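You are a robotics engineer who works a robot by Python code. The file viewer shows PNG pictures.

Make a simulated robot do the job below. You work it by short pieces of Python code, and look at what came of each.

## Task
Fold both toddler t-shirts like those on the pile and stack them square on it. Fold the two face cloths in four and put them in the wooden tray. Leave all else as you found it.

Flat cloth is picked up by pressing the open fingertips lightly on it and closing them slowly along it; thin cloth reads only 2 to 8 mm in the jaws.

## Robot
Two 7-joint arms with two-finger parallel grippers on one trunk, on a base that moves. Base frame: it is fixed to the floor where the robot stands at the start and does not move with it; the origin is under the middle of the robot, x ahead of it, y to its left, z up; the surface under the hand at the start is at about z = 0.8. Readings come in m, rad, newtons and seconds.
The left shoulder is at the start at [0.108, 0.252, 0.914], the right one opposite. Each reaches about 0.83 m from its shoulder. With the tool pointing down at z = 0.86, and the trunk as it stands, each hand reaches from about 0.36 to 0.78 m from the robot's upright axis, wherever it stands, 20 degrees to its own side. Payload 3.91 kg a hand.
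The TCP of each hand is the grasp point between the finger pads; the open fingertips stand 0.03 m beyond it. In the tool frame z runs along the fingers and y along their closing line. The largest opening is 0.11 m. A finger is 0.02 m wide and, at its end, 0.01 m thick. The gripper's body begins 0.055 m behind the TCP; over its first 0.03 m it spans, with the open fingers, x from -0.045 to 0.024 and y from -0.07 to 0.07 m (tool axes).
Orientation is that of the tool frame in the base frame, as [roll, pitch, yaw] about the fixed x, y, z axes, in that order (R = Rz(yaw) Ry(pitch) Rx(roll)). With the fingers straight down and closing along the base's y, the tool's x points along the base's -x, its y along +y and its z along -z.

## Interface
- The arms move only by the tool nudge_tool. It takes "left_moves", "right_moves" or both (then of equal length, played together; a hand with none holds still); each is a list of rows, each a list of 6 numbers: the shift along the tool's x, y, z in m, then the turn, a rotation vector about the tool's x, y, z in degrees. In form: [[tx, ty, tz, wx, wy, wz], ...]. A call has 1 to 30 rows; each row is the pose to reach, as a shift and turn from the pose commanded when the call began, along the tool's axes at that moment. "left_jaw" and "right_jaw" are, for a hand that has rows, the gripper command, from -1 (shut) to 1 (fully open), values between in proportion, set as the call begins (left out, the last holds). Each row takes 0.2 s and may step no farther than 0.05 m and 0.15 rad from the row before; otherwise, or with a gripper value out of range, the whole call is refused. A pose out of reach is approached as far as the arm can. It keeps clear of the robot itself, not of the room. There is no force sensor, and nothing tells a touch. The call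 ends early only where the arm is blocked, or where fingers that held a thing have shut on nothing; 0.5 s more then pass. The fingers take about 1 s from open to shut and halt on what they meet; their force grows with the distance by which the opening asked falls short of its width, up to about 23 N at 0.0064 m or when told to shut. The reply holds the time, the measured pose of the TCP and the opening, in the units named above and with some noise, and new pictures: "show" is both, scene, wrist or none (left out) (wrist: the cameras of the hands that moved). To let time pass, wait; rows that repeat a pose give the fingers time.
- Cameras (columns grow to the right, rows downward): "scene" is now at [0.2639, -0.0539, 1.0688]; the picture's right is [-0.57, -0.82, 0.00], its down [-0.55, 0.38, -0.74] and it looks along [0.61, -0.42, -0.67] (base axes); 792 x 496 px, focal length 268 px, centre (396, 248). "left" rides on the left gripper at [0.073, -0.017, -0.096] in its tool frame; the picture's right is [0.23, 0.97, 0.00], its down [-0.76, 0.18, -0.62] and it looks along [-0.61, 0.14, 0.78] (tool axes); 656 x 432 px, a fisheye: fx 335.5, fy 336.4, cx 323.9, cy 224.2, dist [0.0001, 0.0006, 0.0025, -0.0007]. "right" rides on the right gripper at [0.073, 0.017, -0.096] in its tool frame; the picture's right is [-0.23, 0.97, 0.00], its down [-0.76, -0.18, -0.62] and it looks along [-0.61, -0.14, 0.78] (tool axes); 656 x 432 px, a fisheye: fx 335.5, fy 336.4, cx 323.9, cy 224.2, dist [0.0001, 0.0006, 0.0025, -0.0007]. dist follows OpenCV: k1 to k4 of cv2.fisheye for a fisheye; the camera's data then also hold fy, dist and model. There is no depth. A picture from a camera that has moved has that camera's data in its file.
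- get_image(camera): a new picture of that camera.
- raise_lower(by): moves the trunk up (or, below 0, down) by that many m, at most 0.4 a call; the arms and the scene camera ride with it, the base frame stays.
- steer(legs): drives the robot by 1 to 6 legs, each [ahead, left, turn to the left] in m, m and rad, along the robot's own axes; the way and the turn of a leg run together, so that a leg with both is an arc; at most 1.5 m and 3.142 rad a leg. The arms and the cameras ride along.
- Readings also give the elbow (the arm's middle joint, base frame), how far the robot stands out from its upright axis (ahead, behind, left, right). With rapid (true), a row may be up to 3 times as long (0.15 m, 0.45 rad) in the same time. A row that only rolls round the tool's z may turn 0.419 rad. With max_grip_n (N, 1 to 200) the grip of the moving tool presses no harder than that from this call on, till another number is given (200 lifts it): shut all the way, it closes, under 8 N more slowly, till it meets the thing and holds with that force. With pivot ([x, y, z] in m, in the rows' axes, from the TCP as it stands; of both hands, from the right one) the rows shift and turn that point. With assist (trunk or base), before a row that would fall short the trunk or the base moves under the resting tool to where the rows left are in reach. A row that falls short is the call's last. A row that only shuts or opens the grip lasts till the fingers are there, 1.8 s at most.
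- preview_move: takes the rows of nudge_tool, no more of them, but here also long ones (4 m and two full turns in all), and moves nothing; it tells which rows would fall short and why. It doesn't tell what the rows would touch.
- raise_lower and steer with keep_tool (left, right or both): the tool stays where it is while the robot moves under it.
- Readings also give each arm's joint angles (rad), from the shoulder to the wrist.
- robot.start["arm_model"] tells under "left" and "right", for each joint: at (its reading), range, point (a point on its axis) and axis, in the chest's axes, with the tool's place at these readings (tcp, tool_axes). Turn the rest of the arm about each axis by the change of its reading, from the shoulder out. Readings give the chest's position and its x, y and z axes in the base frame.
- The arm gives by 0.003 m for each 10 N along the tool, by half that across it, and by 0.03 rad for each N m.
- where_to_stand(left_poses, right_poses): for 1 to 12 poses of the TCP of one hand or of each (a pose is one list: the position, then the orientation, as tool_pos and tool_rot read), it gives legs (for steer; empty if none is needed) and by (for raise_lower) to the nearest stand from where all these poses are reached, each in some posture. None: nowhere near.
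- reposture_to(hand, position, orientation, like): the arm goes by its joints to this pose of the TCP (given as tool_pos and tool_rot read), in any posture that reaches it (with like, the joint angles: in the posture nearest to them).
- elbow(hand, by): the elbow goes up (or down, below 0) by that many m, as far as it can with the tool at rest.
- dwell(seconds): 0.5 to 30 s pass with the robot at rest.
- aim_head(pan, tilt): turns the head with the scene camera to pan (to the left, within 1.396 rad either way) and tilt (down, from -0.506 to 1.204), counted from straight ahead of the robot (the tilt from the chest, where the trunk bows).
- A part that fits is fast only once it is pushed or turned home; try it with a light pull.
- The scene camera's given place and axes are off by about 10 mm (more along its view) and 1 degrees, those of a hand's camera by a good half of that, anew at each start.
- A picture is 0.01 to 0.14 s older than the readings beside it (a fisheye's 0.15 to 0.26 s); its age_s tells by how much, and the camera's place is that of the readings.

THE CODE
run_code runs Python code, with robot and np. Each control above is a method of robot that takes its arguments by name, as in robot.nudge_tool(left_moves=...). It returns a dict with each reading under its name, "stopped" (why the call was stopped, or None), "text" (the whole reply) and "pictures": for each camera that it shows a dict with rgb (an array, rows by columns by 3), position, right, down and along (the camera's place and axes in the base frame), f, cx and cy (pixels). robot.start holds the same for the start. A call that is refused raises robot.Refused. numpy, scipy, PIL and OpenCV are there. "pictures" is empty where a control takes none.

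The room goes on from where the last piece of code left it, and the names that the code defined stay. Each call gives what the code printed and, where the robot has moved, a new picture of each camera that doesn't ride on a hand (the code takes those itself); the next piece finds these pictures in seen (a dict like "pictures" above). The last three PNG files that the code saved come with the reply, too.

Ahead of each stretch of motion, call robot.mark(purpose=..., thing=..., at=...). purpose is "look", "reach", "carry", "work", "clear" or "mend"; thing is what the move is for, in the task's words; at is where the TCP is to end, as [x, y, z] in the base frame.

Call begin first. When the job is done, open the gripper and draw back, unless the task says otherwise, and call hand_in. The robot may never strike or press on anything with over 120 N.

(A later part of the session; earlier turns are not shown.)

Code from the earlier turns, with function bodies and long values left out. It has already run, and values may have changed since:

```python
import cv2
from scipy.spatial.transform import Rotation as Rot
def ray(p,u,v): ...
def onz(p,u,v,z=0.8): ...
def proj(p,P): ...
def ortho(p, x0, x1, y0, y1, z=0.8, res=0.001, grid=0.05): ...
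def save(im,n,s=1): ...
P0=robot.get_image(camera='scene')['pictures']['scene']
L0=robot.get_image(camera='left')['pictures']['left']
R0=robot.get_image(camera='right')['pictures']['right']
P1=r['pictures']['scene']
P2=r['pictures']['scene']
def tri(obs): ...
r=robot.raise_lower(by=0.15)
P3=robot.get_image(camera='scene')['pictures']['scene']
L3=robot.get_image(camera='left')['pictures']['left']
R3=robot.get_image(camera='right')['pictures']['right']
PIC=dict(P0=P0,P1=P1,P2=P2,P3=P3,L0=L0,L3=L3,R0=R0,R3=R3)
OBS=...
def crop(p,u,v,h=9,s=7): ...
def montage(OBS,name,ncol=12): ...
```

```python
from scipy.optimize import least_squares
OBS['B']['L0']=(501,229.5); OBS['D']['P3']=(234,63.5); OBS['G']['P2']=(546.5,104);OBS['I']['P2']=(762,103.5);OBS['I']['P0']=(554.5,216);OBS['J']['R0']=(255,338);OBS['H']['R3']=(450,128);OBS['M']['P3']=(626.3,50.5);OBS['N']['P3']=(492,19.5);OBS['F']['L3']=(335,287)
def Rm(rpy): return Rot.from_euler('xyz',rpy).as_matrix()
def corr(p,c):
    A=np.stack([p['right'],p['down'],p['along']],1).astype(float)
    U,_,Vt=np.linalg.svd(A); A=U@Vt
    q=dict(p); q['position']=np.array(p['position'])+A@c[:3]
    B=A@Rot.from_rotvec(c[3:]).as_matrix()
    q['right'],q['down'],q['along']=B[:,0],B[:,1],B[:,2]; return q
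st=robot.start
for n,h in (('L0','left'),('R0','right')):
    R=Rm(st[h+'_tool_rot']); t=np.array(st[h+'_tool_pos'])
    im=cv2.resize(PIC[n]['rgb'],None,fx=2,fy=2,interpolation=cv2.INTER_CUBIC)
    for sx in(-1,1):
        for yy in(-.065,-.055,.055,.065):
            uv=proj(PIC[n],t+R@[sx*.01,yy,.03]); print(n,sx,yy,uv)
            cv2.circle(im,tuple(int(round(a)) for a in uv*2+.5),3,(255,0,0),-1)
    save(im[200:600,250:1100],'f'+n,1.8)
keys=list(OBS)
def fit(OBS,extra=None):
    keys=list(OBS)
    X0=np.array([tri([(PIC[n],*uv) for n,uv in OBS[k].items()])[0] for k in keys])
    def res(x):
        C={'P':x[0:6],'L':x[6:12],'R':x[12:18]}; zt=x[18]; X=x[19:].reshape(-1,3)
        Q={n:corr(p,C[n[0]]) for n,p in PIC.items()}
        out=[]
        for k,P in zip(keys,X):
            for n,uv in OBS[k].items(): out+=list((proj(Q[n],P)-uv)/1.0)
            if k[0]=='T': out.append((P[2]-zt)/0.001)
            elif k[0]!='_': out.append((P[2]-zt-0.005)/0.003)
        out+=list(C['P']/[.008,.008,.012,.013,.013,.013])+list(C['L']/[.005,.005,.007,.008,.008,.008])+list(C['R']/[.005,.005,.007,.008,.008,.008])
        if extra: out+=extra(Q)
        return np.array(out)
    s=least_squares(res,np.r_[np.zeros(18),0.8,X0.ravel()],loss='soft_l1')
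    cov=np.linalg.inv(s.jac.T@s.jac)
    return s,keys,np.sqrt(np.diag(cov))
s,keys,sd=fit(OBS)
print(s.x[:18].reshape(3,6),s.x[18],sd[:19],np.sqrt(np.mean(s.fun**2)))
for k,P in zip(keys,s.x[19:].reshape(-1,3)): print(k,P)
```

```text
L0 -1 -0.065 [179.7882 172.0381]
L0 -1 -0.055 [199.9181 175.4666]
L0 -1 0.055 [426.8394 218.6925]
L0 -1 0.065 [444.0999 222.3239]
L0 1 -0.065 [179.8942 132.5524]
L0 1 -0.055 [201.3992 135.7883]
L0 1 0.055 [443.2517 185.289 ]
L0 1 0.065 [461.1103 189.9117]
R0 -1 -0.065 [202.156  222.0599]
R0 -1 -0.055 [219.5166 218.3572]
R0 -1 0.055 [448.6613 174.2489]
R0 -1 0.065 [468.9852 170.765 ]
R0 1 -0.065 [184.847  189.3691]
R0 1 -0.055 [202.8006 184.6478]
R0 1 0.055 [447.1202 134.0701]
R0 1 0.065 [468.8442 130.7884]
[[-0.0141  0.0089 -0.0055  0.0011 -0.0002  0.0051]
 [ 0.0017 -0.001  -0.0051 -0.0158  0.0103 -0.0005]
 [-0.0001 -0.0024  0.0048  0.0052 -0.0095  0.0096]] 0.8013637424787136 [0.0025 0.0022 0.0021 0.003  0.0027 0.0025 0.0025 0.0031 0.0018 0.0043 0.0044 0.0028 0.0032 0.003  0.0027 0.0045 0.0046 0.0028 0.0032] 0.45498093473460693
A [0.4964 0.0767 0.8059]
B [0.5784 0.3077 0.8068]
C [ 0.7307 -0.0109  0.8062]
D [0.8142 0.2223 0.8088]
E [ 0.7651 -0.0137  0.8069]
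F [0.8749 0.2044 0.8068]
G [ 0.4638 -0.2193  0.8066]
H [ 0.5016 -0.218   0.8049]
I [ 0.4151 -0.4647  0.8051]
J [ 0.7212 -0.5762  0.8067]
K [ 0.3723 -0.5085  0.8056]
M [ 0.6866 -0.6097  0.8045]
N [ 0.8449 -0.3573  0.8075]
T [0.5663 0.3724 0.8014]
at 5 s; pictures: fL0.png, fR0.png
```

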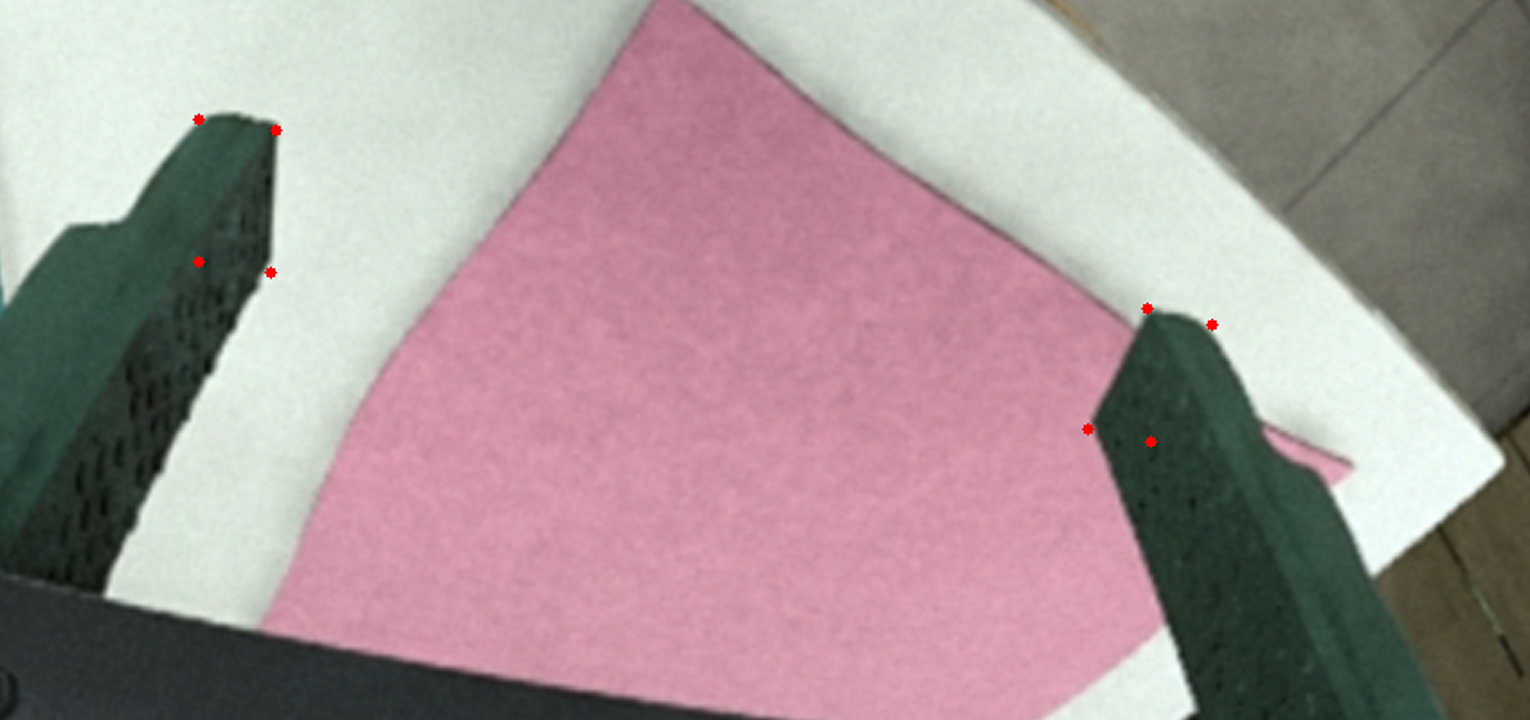

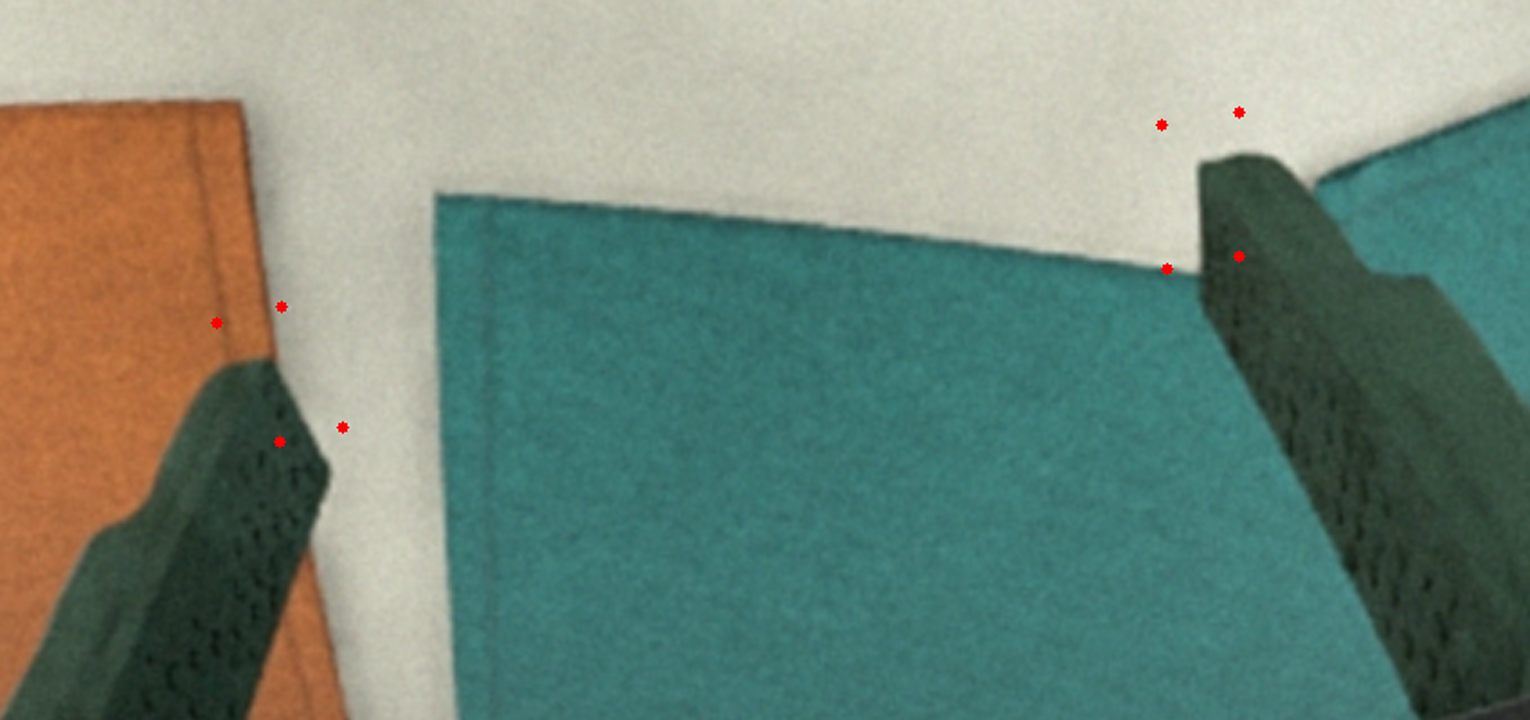

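```python
def px(X,Y): return (((X+.5)/1.8-.5+250)-.5)/2,(((Y+.5)/1.8-.5+200)-.5)/2
FT=[]
for n,h,lst in (('L0','left',[(1,-1,278,123),(-1,-1,272,262),(1,1,1152,310),(-1,1,1093,420)]),('R0','right',[(1,-1,273,358),(-1,-1,331,470),(1,1,1198,163),(-1,1,1201,305)])):
    R=Rm(st[h+'_tool_rot']); t=np.array(st[h+'_tool_pos'])
    for sx,sy,X,Y in lst: FT.append((n,t+R@[sx*.0097,sy*.055,.03],np.array(px(X,Y))))
def extra(Q):
    o=[]
    for n,P,uv in FT: o+=list((proj(Q[n],P)-uv)/1.5)
    return o
s,keys,sd=fit(OBS,extra)
print(s.x[:18].reshape(3,6),s.x[18],sd[:19],np.sqrt(np.mean(s.fun**2)),s.fun[-16:])
for k,P in zip(keys,s.x[19:].reshape(-1,3)): print(k,P)
CAL={'scene':s.x[0:6],'left':s.x[6:12],'right':s.x[12:18]}
Q0,Q1,Q2,Q3=[corr(p,CAL['scene']) for p in (P0,P1,P2,P3)]
a=onz(Q2,23,122,0.801); b=onz(Q2,700,216,0.801); c=onz(Q1,585,194,0.801); d=onz(Q1,275,496,0.801)
print(a,b,c,d, np.degrees(np.arctan2(a[0]-b[0],a[1]-b[1])), np.degrees(np.arctan2(d[0]-c[0],d[1]-c[1])))
ims=[]
for q in (Q0,Q1):
    im=cv2.resize(q['rgb'],None,fx=2,fy=2,interpolation=cv2.INTER_CUBIC)
    for h in('left','right'):
        R=Rm(st[h+'_tool_rot']); t=np.array(st[h+'_tool_pos'])
        for sx in(-1,1):
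            for yy in(-.065,-.055,.055,.065):
                uv=proj(q,t+R@[sx*.01,yy,.03])
                if np.all(np.isfinite(uv)) and abs(uv).max()<2000: cv2.circle(im,tuple(int(round(a)) for a in uv*2+.5),2,(255,0,0),-1)
    ims.append(im[150:560])
save(np.vstack(ims),'ft')
```

```text
[[-0.0124  0.0089 -0.0031 -0.0002  0.0013  0.0065]
 [-0.0016 -0.0007 -0.0017 -0.0101  0.0104  0.0011]
 [ 0.0005 -0.0059  0.0071  0.0023 -0.0144  0.0102]] 0.7991872497799594 [0.0014 0.0015 0.001  0.0027 0.0022 0.0017 0.0008 0.0008 0.0013 0.0042 0.0038 0.0024 0.0007 0.0006 0.0009 0.0032 0.004  0.0023 0.002 ] 0.5882049428570448 [ 0.3678  1.1002  0.3779  0.7792 -2.1274 -0.9068 -1.7889 -0.0411  0.1836 -0.1768  1.3707  1.2208 -0.2855 -0.8669  0.0516 -0.1373]
A [0.4975 0.0741 0.8029]
B [0.5794 0.3046 0.804 ]
C [ 0.7298 -0.0139  0.8042]
D [0.8124 0.218  0.8071]
E [ 0.7638 -0.0168  0.8049]
F [0.8732 0.2002 0.8048]
G [ 0.464  -0.2222  0.804 ]
H [ 0.5013 -0.2206  0.8026]
I [ 0.4136 -0.4653  0.8039]
J [ 0.7191 -0.578   0.8049]
K [ 0.3706 -0.5084  0.8048]
M [ 0.6846 -0.6115  0.8027]
N [ 0.8436 -0.3601  0.8052]
T [0.567  0.3689 0.7991]
[0.5637 0.3657 0.801 ] [ 0.2987 -0.311   0.801 ] [-0.0569 -1.1672  0.801 ] [ 0.3613 -0.1393  0.801 ] 21.388957330746265 22.138657401366835
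at 5 s; pictures: ft.png
```

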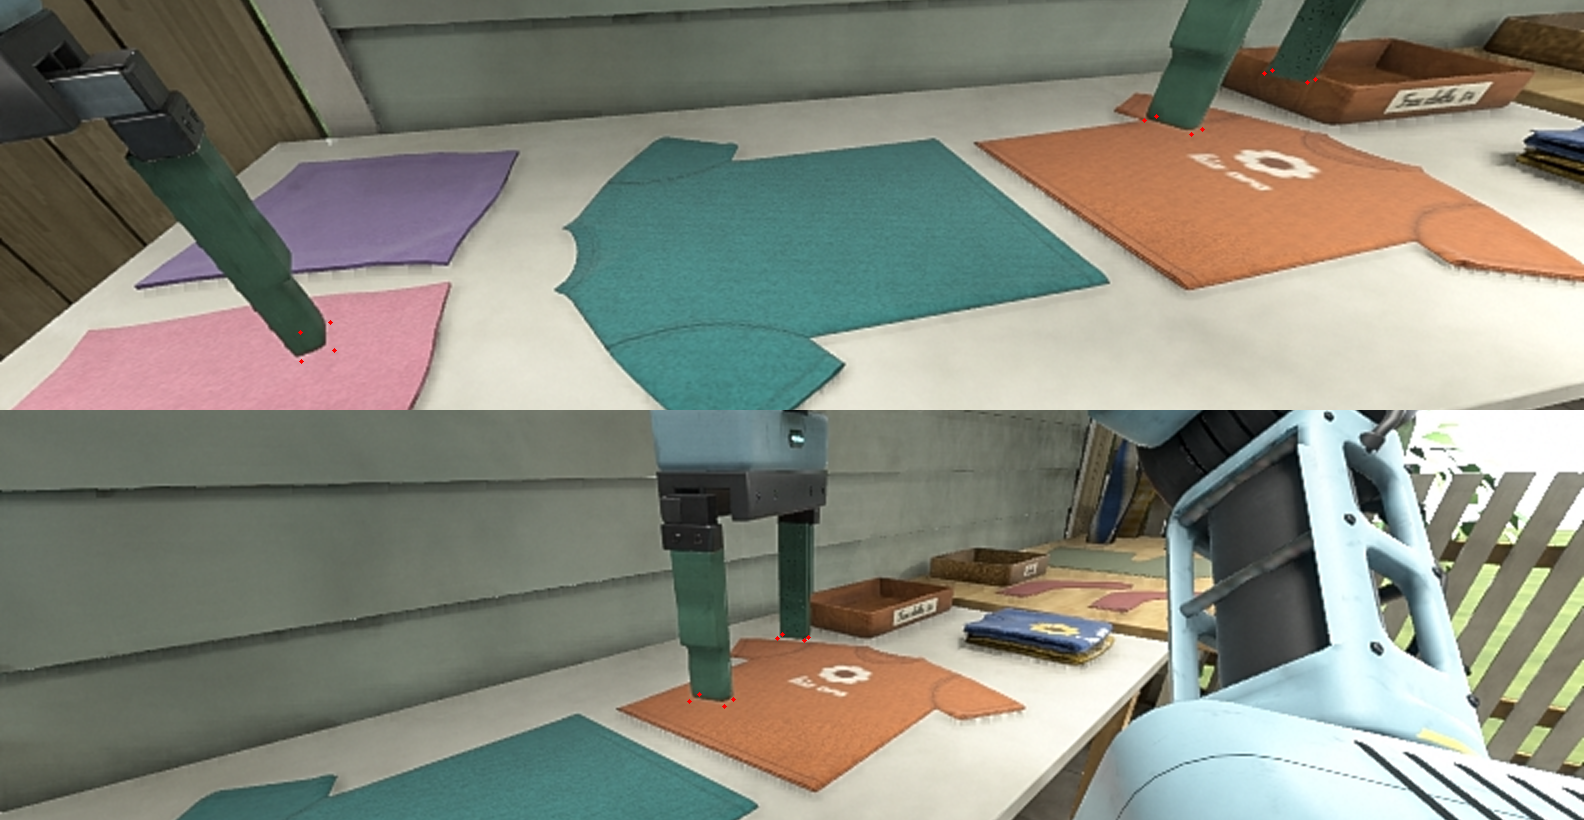

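```python
TH=np.radians(-21.5); RT=Rot.from_euler('z',TH).as_matrix()   # table axes: u into the table, v to the left
def W(u,v,z): return RT@np.array([u,v,z],float)
def Tb(P): return RT.T@np.asarray(P,float)
def cal(p,cam):
    q=corr(p,CAL[cam])
    for k in('position','right','down','along'): q[k]=RT.T@q[k]
    return q      # camera in table axes
def shot(cam): return cal(robot.get_image(camera=cam)['pictures'][cam],cam)
save(ortho(cal(P3,'scene'),0.38,1.12,-0.8,0.6,z=0.804),'o3')
save(ortho(cal(R3,'right'),0.38,1.12,-1.1,0.3,z=0.804),'or3')
save(ortho(cal(P1,'scene'),0.35,1.12,-1.4,-0.6,z=0.835),'o1')
for k,P in zip(keys,s.x[19:].reshape(-1,3)): print(k,Tb(P))
```

```text
A [0.4358 0.2513 0.8029]
B [0.4275 0.4958 0.804 ]
C [0.6841 0.2546 0.8042]
D [0.676  0.5006 0.8071]
E [0.7168 0.2644 0.8049]
F [0.7391 0.5063 0.8048]
G [ 0.5131 -0.0367  0.804 ]
H [ 0.5473 -0.0216  0.8026]
I [ 0.5553 -0.2813  0.8039]
J [ 0.8809 -0.2742  0.8049]
K [ 0.5312 -0.3372  0.8048]
M [ 0.8611 -0.318   0.8027]
N [ 0.9169 -0.0259  0.8052]
T [0.3923 0.551  0.7991]
at 5 s; pictures: o3.png, or3.png, o1.png
```

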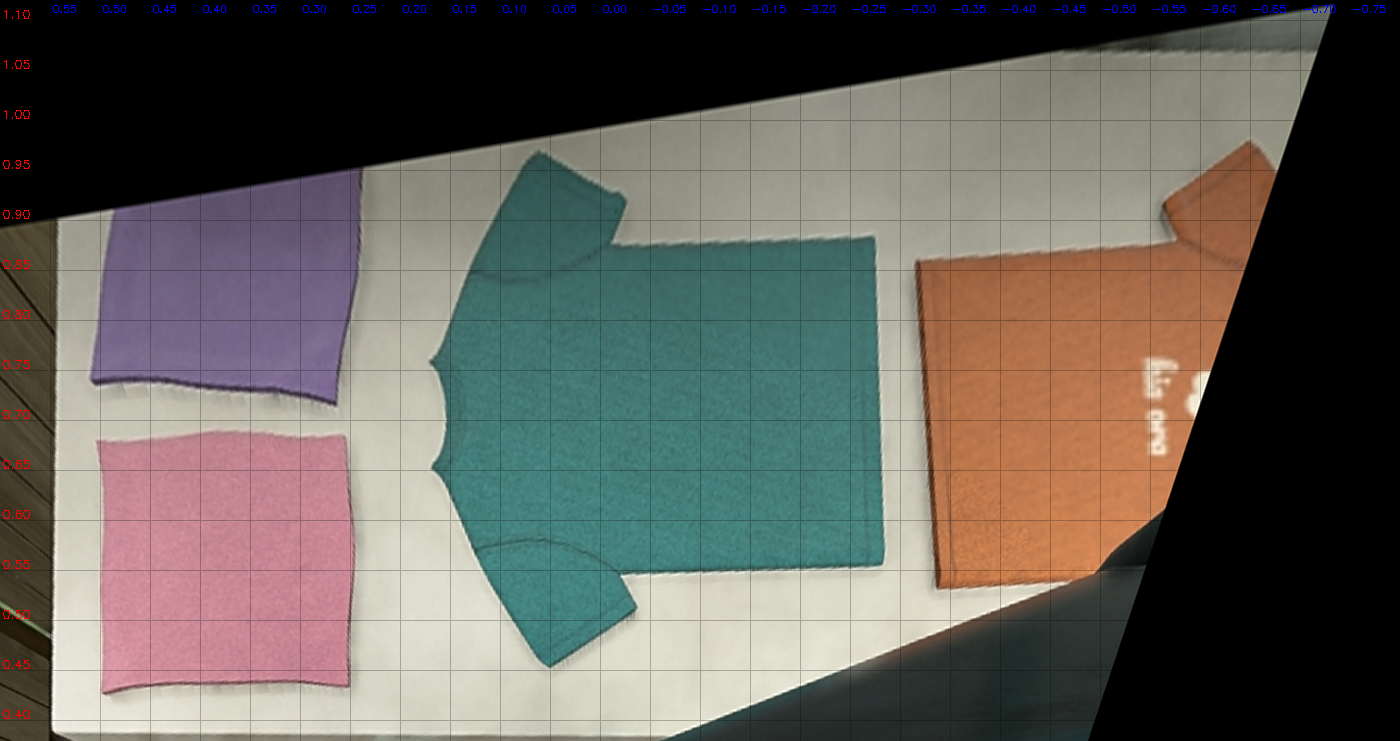

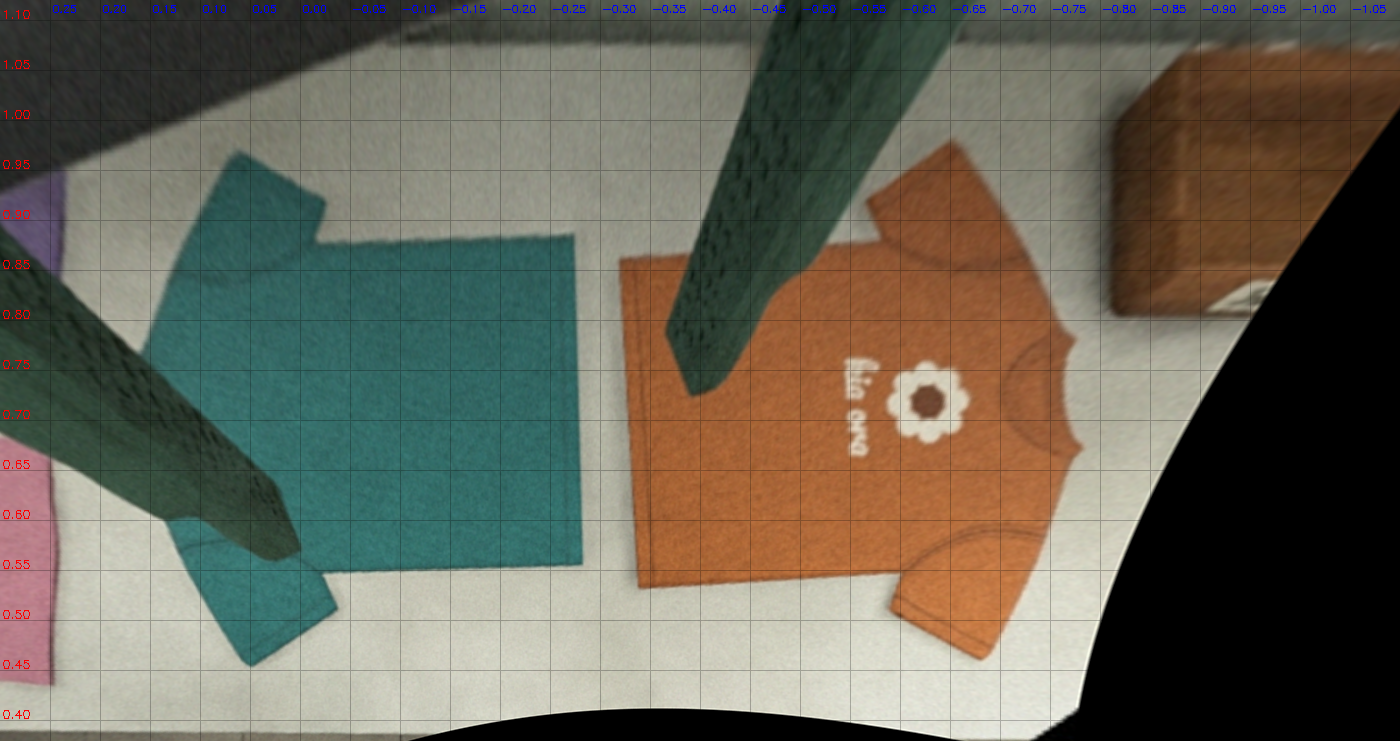

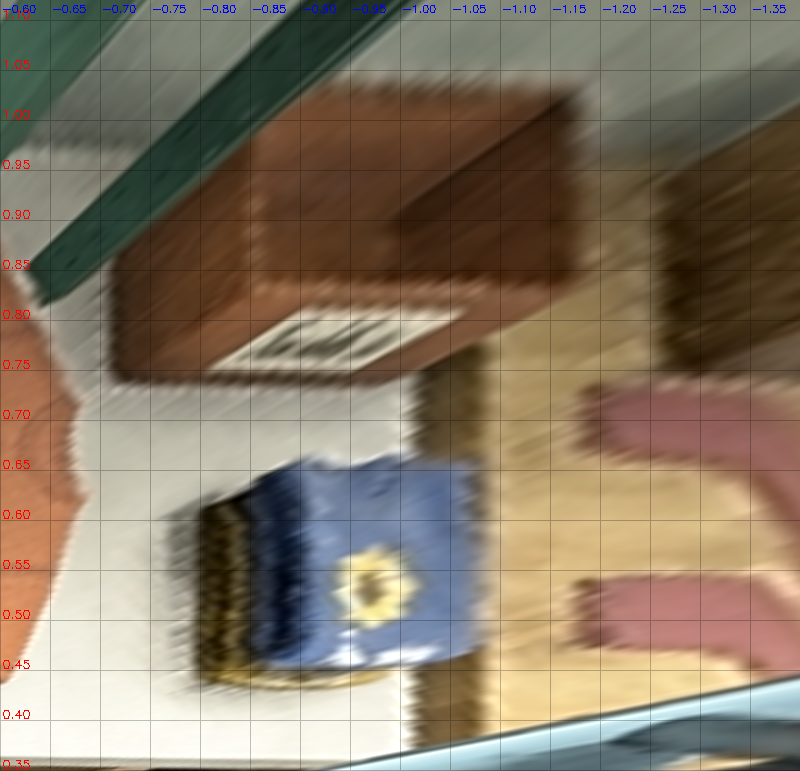

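```python
AM=robot.start['arm_model']
def fk_chest(h,q,pts=False):
    m=AM[h]; R=np.eye(3); t=np.zeros(3); J=[]
    for i in range(7):
        ax=np.array(m['axis'][i]); ax/=np.linalg.norm(ax); p=np.array(m['point'][i])
        J.append((R@p+t,R@ax))
        Ri=Rot.from_rotvec(ax*(q[i]-m['at'][i])).as_matrix()
        t=t+R@(p-Ri@p); R=R@Ri
    A=np.array(m['tool_axes']).T
    return R@np.array(m['tcp'])+t,R@A,J
S=r
def chest(r): return np.array(r['chest position']),np.array(r['chest axes']).T
cp,cR=chest(S)
for h in('left','right'):
    p,R,J=fk_chest(h,S[h+'_joint angles']); print(cp+cR@p,S[h+'_tool_pos'],Rot.from_matrix(cR@R).as_euler('xyz'))
    print([np.round(cp+cR@j[0],3).tolist() for j in J])
def tool(yaw=0,tilt=0,tdir=0):
    # fingers down, turned by yaw (deg); then fingertips leaned by tilt (deg) toward the direction tdir (deg, 0=+u, 90=+v)
    R=Rot.from_euler('z',yaw,degrees=True).as_matrix()@np.diag([-1.,1,-1])
    a=np.radians(tdir); ax=np.array([np.sin(a),-np.cos(a),0])
    return Rot.from_rotvec(ax*np.radians(tilt)).as_matrix()@R
def ik(h,p,R,q0,cp,cR,it=80):
    pc=cR.T@(np.asarray(p)-cp); Rc=cR.T@R; q=np.array(q0,float); lim=np.array(AM[h]['range'])
    for _ in range(it):
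        x,A,J=fk_chest(h,q); e=np.r_[pc-x,0.3*Rot.from_matrix(Rc@A.T).as_rotvec()]
        if np.linalg.norm(e)<2e-4: break
        Jm=np.array([np.r_[np.cross(a,x-o),0.3*a] for o,a in J]).T
        dq=Jm.T@np.linalg.solve(Jm@Jm.T+1e-3*np.eye(6),e)
        q=np.clip(q+dq*min(1,0.3/abs(dq).max()),lim[:,0]+.02,lim[:,1]-.02)
    return q,np.linalg.norm(e)
print(tool(0,30,0)[:,2])
for us in(0.15,0.2):
  for h,pt in(('left',(0.94,0.04)),('left',(0.48,0.03)),('left',(0.63,0.04)),('right',(0.875,-0.26)),('right',(0.56,-0.26)),('right',(0.65,0.14)),('left',(0.78,-0.27))):
    for yaw in(-90,0,90):
        q,e=ik(h,[pt[0]-us,pt[1]+0.10,0.83],tool(yaw),S[h+'_joint angles'],cp,cR)
        print(us,h,pt,yaw,np.round(q,2),round(e,4))
```

```text
[0.4937 0.0826 1.1086] [0.4939, 0.0827, 1.1083] [-3.1398 -0.0027 -3.1339]
[[0.077, 0.182, 1.062], [0.077, 0.252, 1.062], [0.168, 0.285, 1.087], [0.385, 0.336, 1.161], [0.438, 0.263, 1.209], [0.494, 0.083, 1.299], [0.494, 0.083, 1.244]]
[ 0.3652 -0.3711  1.1578] [0.365, -0.3717, 1.158] [-3.1391 -0.0029 -3.1337]
[[0.077, -0.182, 1.061], [0.077, -0.252, 1.061], [0.076, -0.331, 1.123], [0.098, -0.507, 1.276], [0.189, -0.477, 1.313], [0.366, -0.371, 1.348], [0.366, -0.371, 1.293]]
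[ 0.5    0.    -0.866]
0.15 left (0.94, 0.04) -90 [ 2.07 -0.13 -1.45  0.05  1.43 -1.42 -1.39] 0.0705
0.15 left (0.94, 0.04) 0 [ 2.05  0.03 -1.48  0.39  1.43 -1.43  0.36] 0.0691
0.15 left (0.94, 0.04) 90 [ 2.06  0.03 -1.51  0.39  1.47 -1.42  1.93] 0.0692
0.15 left (0.48, 0.03) -90 [ 1.81  0.67 -1.41  2.42  1.37 -1.73  0.14] 0.0
0.15 left (0.48, 0.03) 0 [ 1.91  0.68 -1.51  2.42  1.4  -1.65  1.73] 0.0001
0.15 left (0.48, 0.03) 90 [ 1.43  0.56 -1.03  2.42  1.23 -1.99  2.98] 0.0661
0.15 left (0.63, 0.04) -90 [ 1.89  0.62 -1.4   1.91  1.4  -1.66 -0.31] 0.0
0.15 left (0.63, 0.04) 0 [ 1.94  0.63 -1.45  1.91  1.42 -1.62  1.26] 0.0001
0.15 left (0.63, 0.04) 90 [ 2.01  0.63 -1.54  1.91  1.46 -1.56  2.84] 0.0
0.15 right (0.875, -0.26) -90 [-1.06  2.55  1.54  0.8   1.56 -1.5   2.15] 0.254
0.15 right (0.875, -0.26) 0 [-1.06  2.55  1.55  0.8   1.55 -1.5   0.58] 0.2544
0.15 right (0.875, -0.26) 90 [-1.07  2.55  1.55  0.8   1.55 -1.51 -0.99] 0.2545
0.15 right (0.56, -0.26) -90 [-0.54  2.55  0.89  2.19  1.68 -1.03  2.98] 0.0048
0.15 right (0.56, -0.26) 0 [-0.54  2.55  0.9   2.19  1.68 -1.04  1.43] 0.0002
0.15 right (0.56, -0.26) 90 [-0.54  2.55  0.9   2.19  1.68 -1.04 -0.14] 0.0002
0.15 right (0.65, 0.14) -90 [-1.03  2.55  1.48  1.58  1.55 -1.47  2.98] 0.4407
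0.15 right (0.65, 0.14) 0 [-1.1   2.55  1.56  1.59  1.48 -1.58  1.84] 0.4986
0.15 right (0.65, 0.14) 90 [-1.1   2.55  1.56  1.59  1.48 -1.58  0.27] 0.4992
0.15 left (0.78, -0.27) -90 [ 2.04 -0.38 -1.49  0.35  1.41 -1.5  -0.72] 0.1911
0.15 left (0.78, -0.27) 0 [ 2.04 -0.38 -1.5   0.35  1.42 -1.5   0.85] 0.1911
0.15 left (0.78, -0.27) 90 [ 2.05 -0.38 -1.54  0.07  1.48 -1.46  2.27] 0.0877
0.2 left (0.94, 0.04) -90 [ 2.05 -0.01 -1.45  0.32  1.42 -1.49 -1.24] 0.0274
0.2 left (0.94, 0.04) 0 [ 2.07 -0.14 -1.43  0.05  1.42 -1.47  0.2 ] 0.0274
0.2 left (0.94, 0.04) 90 [ 2.07 -0.14 -1.48  0.05  1.46 -1.47  1.77] 0.0275
0.2 left (0.48, 0.03) -90 [ 1.79  0.64 -1.44  2.49  1.35 -1.76  0.31] 0.0302
0.2 left (0.48, 0.03) 0 [ 1.91  0.65 -1.55  2.49  1.38 -1.66  1.91] 0.0311
0.2 left (0.48, 0.03) 90 [ 1.37  0.53 -1.05  2.49  1.21 -1.99  2.98] 0.0955
0.2 left (0.63, 0.04) -90 [ 1.86  0.67 -1.39  2.09  1.39 -1.68 -0.18] 0.0001
0.2 left (0.63, 0.04) 0 [ 1.92  0.68 -1.47  2.1   1.42 -1.63  1.4 ] 0.0002
0.2 left (0.63, 0.04) 90 [ 2.01  0.68 -1.56  2.09  1.45 -1.56  2.98] 0.0003
0.2 right (0.875, -0.26) -90 [-1.07  2.55  1.55  1.04  1.54 -1.5   2.27] 0.1715
0.2 right (0.875, -0.26) 0 [-1.07  2.55  1.55  1.04  1.54 -1.51  0.7 ] 0.1718
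0.2 right (0.875, -0.26) 90 [-1.07  2.55  1.56  1.04  1.54 -1.51 -0.87] 0.172
0.2 right (0.56, -0.26) -90 [-0.47  2.55  0.83  2.36  1.62 -0.97  2.98] 0.0504
0.2 right (0.56, -0.26) 0 [-0.5   2.55  0.86  2.36  1.61 -1.    1.6 ] 0.0002
0.2 right (0.56, -0.26) 90 [-0.5   2.55  0.86  2.36  1.61 -1.    0.03] 0.0002
0.2 right (0.65, 0.14) -90 [-0.28  2.55  0.61  1.92  2.31 -0.23  2.98] 0.5135
0.2 right (0.65, 0.14) 0 [-1.11  2.55  1.56  1.71  1.48 -1.59  1.97] 0.4855
0.2 right (0.65, 0.14) 90 [-1.11  2.55  1.56  1.71  1.47 -1.6   0.4 ] 0.4864
0.2 left (0.78, -0.27) -90 [ 2.05 -0.38 -1.55  0.3   1.48 -1.51 -0.71] 0.125
0.2 left (0.78, -0.27) 0 [ 2.05 -0.38 -1.56  0.3   1.49 -1.51  0.86] 0.1251
0.2 left (0.78, -0.27) 90 [ 2.05 -0.38 -1.58  0.3   1.51 -1.51  2.43] 0.1253
at 5 s; pictures: none, as the robot has not moved
```

```python
def base_T(r=None):
    r=r or S; x,y,hd=r['robot x, y, heading']; p=Tb([x,y,0]); return p[0],p[1],hd-TH
def leg_to(u,v,hd=0.0):
    u0,v0,h0=base_T(); d=Rot.from_euler('z',-h0).apply([u-u0,v-v0,0])[:2]; a=hd-h0
    if abs(a)<1e-4: return [float(d[0]),float(d[1]),float(a)]
    V=np.array([[np.sin(a),-(1-np.cos(a))],[1-np.cos(a),np.sin(a)]])/a
    l=np.linalg.solve(V,d); return [float(l[0]),float(l[1]),float(a)]
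def pose(h,r=None):
    r=r or S; return Tb(r[h+'_tool_pos']),RT.T@Rm(r[h+'_tool_rot'])
def show(r=None):
    r=r or S
    print('t',r['clock'],'stopped',r['stopped'],'base',np.round(base_T(r),4),'out',r['stands out'],'chest',r['chest position'][2])
    for h in('left','right'):
        p,R=pose(h,r); print(' ',h,p,'z',np.round(R[:,2],3),'x',np.round(R[:,0],3),'w',r[h+'_grip_width'],'q',np.round(r[h+'_joint angles'],2),'elb',np.round(Tb(r[h+'_elbow']),2))
robot.mark(purpose='reach',thing='teal toddler t-shirt',at=W(0.6,-0.04,1.11).tolist())
robot.aim_head(pan=-0.3,tilt=0.75)
S=robot.steer(legs=[leg_to(0.10,-0.12)]); show()
print(S['text'][:200])
C1=shot('scene'); save(C1['rgb'],'c1',2)
RR=shot('right'); save(RR['rgb'],'rr',2)
```

```text
t 8.7 stopped None base [ 0.1044 -0.1178  0.0082] out [0.54, 0.31, 0.41, 0.59] chest 1.0724
  left [ 0.5935 -0.0324  1.1096] z [-0.002 -0.004 -1.   ] x [-1.    -0.015  0.002] w 0.1099 q [ 2.42  0.34 -1.23  1.5   1.83 -2.01  1.28] elb [0.48 0.22 1.16]
  right [ 0.4672 -0.4873  1.1594] z [-0.002 -0.002 -1.   ] x [-1.    -0.014  0.002] w 0.1099 q [ 0.59  2.23  0.46  1.89  2.36 -1.74  0.53] elb [ 0.2  -0.63  1.28]
clock: 8.7
left_tool_pos: [0.5403, -0.2476, 1.1096]
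left_tool_rot: [-3.138, -0.002, 2.781]
left_grip_width: 0.1099
left_joint angles: [2.416, 0.34, -1.227, 1.504, 1.834, -2.012, 1.278]
left_elbow: [0.
at 9 s; pictures: scene, c1.png, rr.png
```

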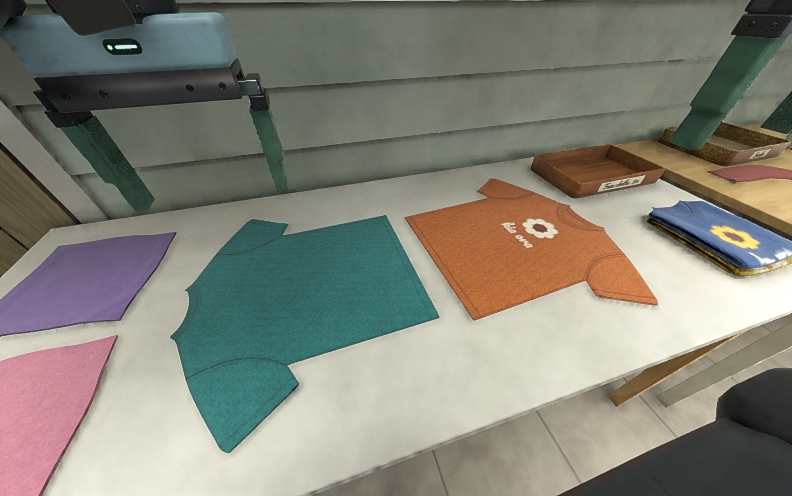

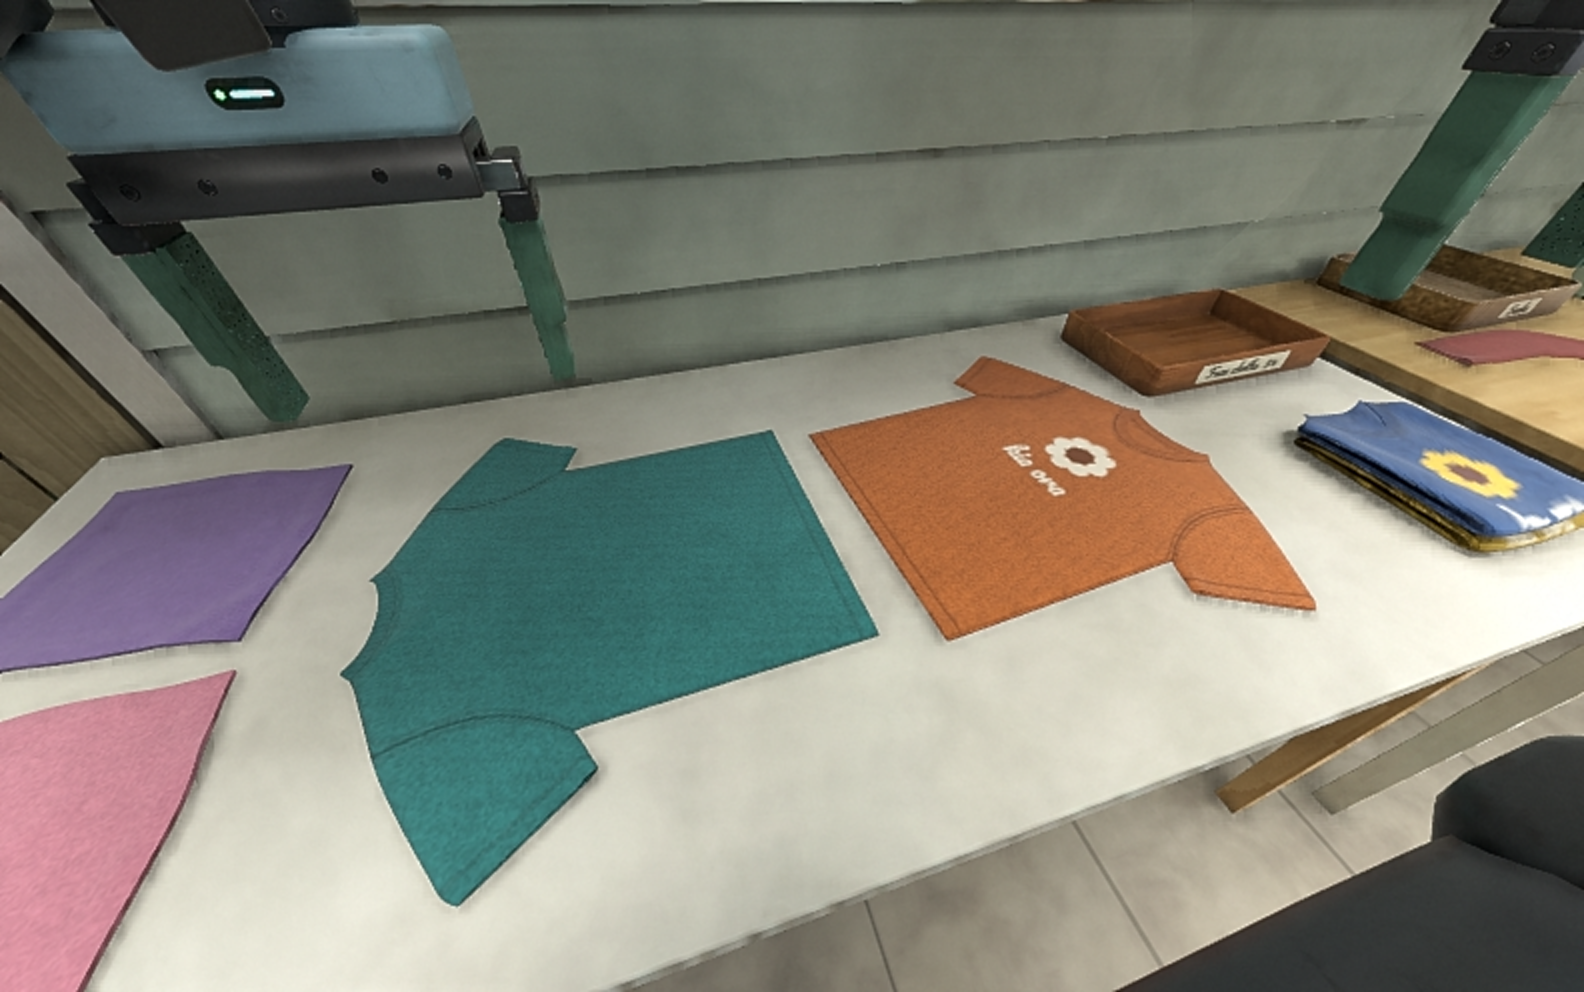

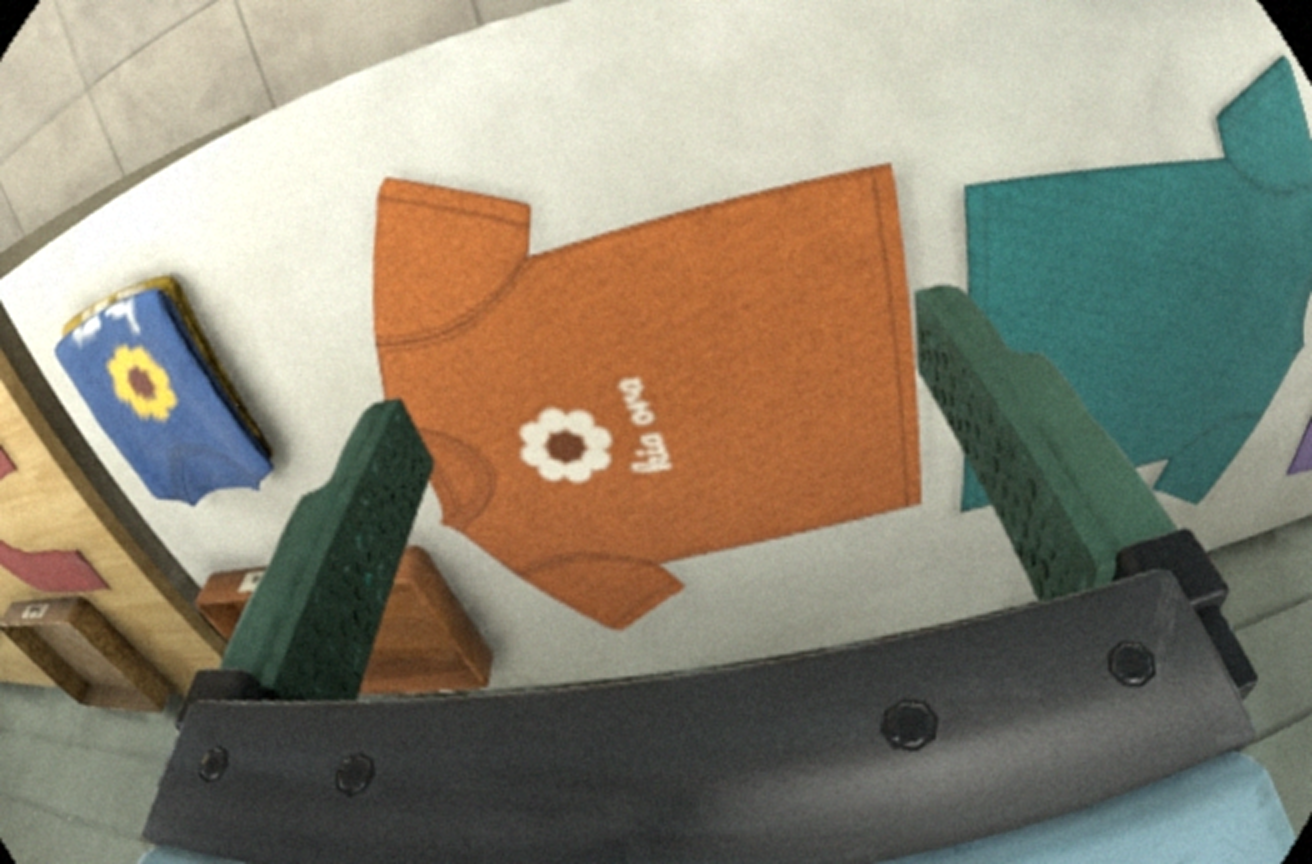

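```python
print(tri([(C1,735.5,237.5),(RR,71,191.5),(cal(P1,'scene'),527,184.5)]))
print('collar R',tri([(C1,680.5,200.5),(RR,96.5,252)]))
print('collar L',tri([(C1,653,207.5),(RR,129.5,244)]))
a=[ortho(c,0.40,0.78,-1.18,-0.80,z=0.835,res=0.0006,grid=0.02) for c in (C1,RR)]
save(np.hstack(a),'pile')
save(np.hstack([cv2.resize(C1['rgb'][185:290,640:792],None,fx=6,fy=6,interpolation=cv2.INTER_CUBIC),cv2.resize(RR['rgb'][130:256,20:145],None,fx=5,fy=5,interpolation=cv2.INTER_CUBIC)]),'pz')
save(ortho(C1,0.38,1.12,-1.0,0.4,z=0.804),'oc1')
```

```text
(array([ 0.5337, -0.9781,  0.8324]), [[-1.6, -0.5], [-1.0, -1.2], [-0.1, -0.1]])
collar R (array([ 0.6778, -1.0214,  0.8311]), [[-0.4, -0.3], [-0.3, -0.5]])
collar L (array([ 0.6735, -0.9167,  0.8337]), [[-0.5, -0.5], [-0.4, -0.8]])
at 9 s; pictures: pile.png, pz.png, oc1.png
```

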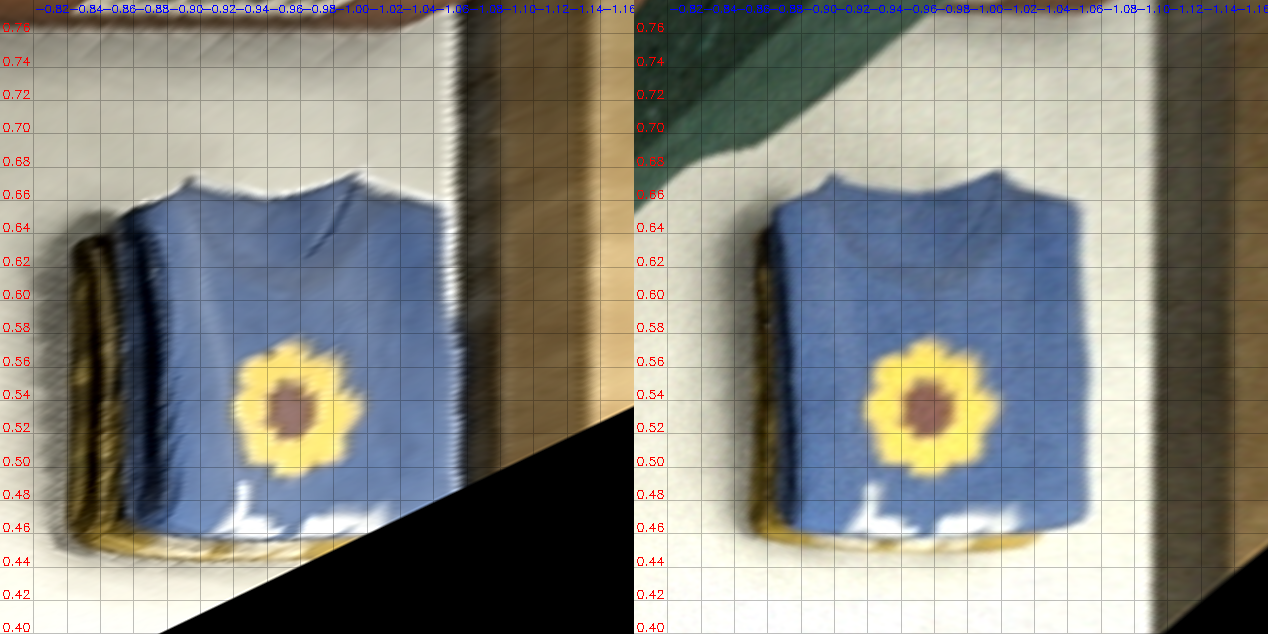

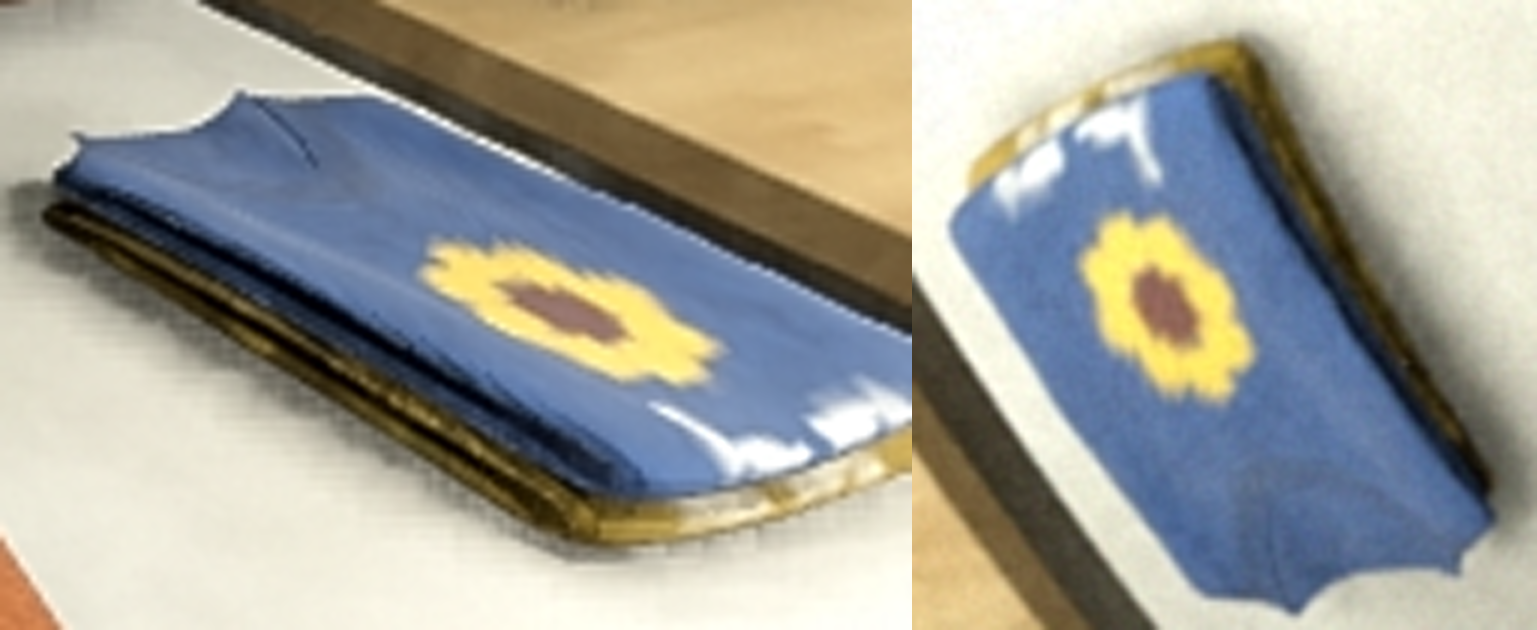

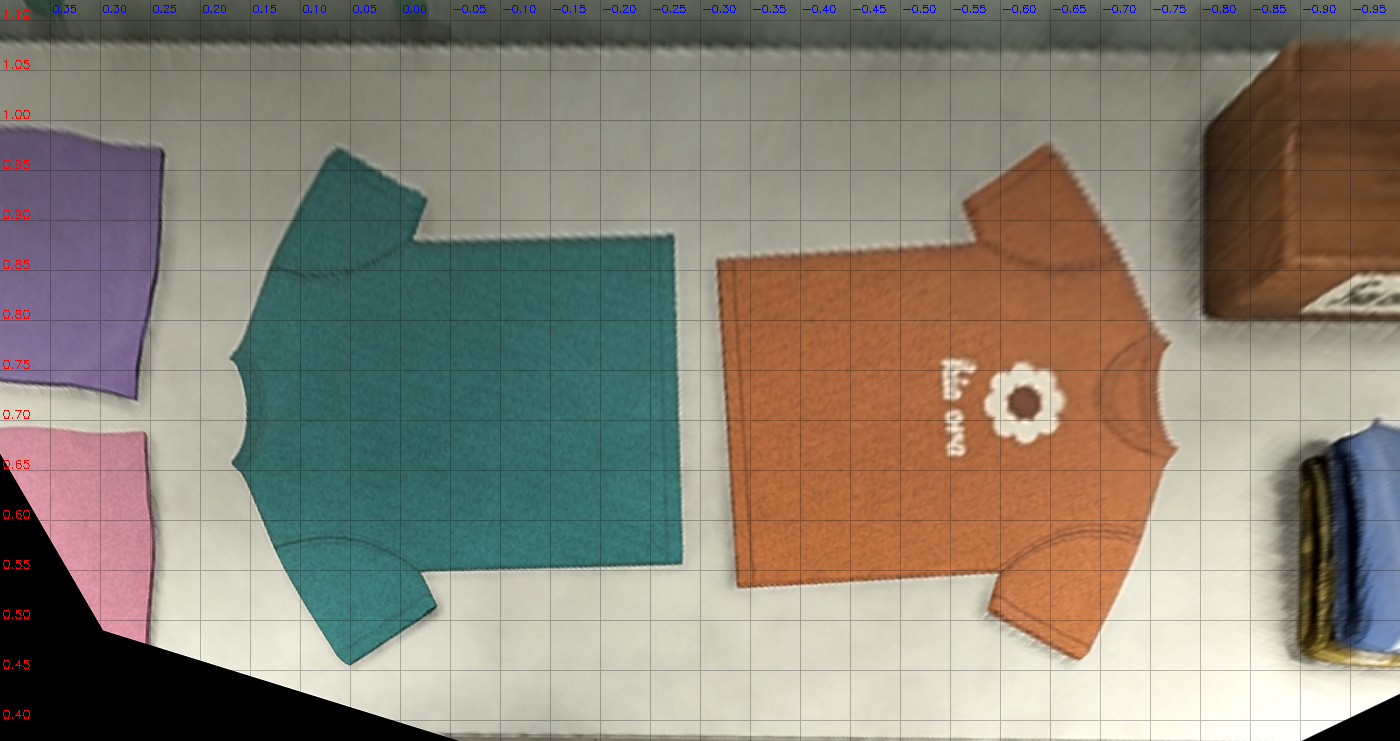

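```python
from scipy.spatial.transform import Slerp
CMD={}
def sync(*hs):
    for h in hs or('left','right'): CMD[h]=pose(h)
def jaw(w): return float(np.clip(w/0.055-1,-1,1))
def rows_for(h,poses):
    p0,R0=CMD[h]
    return [np.r_[R0.T@(np.asarray(p)-p0),np.degrees(Rot.from_matrix(R0.T@R).as_rotvec())].round(5).tolist() for p,R in poses]
def move(L=None,R=None,lw=None,rw=None,preview=False,quiet=False,**kw):
    global S
    a={}
    if L: a['left_moves']=rows_for('left',L)
    if R: a['right_moves']=rows_for('right',R)
    if preview:
        t=robot.preview_move(**a)['text']; print('PREVIEW',t); return t
    if lw is not None: a['left_jaw']=jaw(lw)
    if rw is not None: a['right_jaw']=jaw(rw)
    S=robot.nudge_tool(**a,**kw)
    if L: CMD['left']=(np.array(L[-1][0],float),L[-1][1])
    if R: CMD['right']=(np.array(R[-1][0],float),R[-1][1])
    if not quiet: show()
    print('  err',{h:np.round((pose(h)[0]-CMD[h][0])*1000,1).tolist() for h in CMD})
    if S['stopped']: print(S['text'][:400])
    return S
def curve(way,n=None,step=0.04,rstep=0.13,ease=True,smooth=True):
    # poses along a smooth curve through the way points (first = start)
    from scipy.interpolate import PchipInterpolator
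    P=np.array([w[0] for w in way],float); Rs=Rot.from_matrix([w[1] for w in way])
    d=np.maximum(np.linalg.norm(np.diff(P,axis=0),axis=1)/step,(Rs[:-1].inv()*Rs[1:]).magnitude()/rstep)+1e-6
    s=np.r_[0,np.cumsum(d)]
    if n is None: n=int(np.ceil(s[-1]*1.12))+(1 if ease else 0)
    w=np.ones(n)
    if ease and n>2: w[0]=.6; w[-1]=.45
    t=np.minimum(np.cumsum(w)/w.sum()*s[-1],s[-1])
    Q=PchipInterpolator(s,P)(t) if smooth and len(way)>2 else np.stack([np.interp(t,s,P[:,i]) for i in range(3)],1)
    return list(zip(Q,Slerp(s,Rs)(t).as_matrix()))
def go(L=None,R=None,n=None,step=0.04,**kw):
    ways={h:[CMD[h]]+[(np.array(p,float),r) for p,r in w] for h,w in(('left',L),('right',R)) if w}
    n=n or max(len(curve(w,step=step)) for w in ways.values())
    c={h:curve(w,n,step=step) for h,w in ways.items()}
    return move(c.get('left'),c.get('right'),**kw)
def mark(pu,th,p): robot.mark(purpose=pu,thing=th,at=W(*p).tolist())
def rpy(R): return Rot.from_matrix(RT@R).as_euler('xyz').tolist()
sync()
TL,TR=tool(-90),tool(90)
go(L=[((0.47,0.045,0.93),TL)],R=[((0.568,-0.265,0.93),TR)],preview=True)
mark('reach','teal toddler t-shirt',(0.568,-0.265,0.95))
try:
    S=robot.reposture_to(hand='right',position=W(0.568,-0.265,0.95).tolist(),orientation=rpy(TR),like=[1.9,0.6,-1.4,1.9,1.4,-1.66,-0.3]); show(); sync()
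except robot.Refused as e: print(e)
```

```text
PREVIEW every row is in reach
t 13.5 stopped None base [ 0.1048 -0.1182  0.0062] out [0.54, 0.31, 0.41, 0.5] chest 1.0724
  left [ 0.5938 -0.0336  1.1094] z [-0.002 -0.002 -1.   ] x [-1.    -0.015  0.002] w 0.1099 q [ 2.41  0.34 -1.22  1.5   1.83 -2.01  1.28] elb [0.48 0.22 1.16]
  right [ 0.5682 -0.2656  0.9503] z [-0.004 -0.002 -1.   ] x [ 0.    -1.     0.002] w 0.1099 q [ 2.1   0.64 -1.28  1.94  1.64 -1.83 -0.26] elb [ 0.47 -0.54  1.06]
at 13 s; pictures: scene
```

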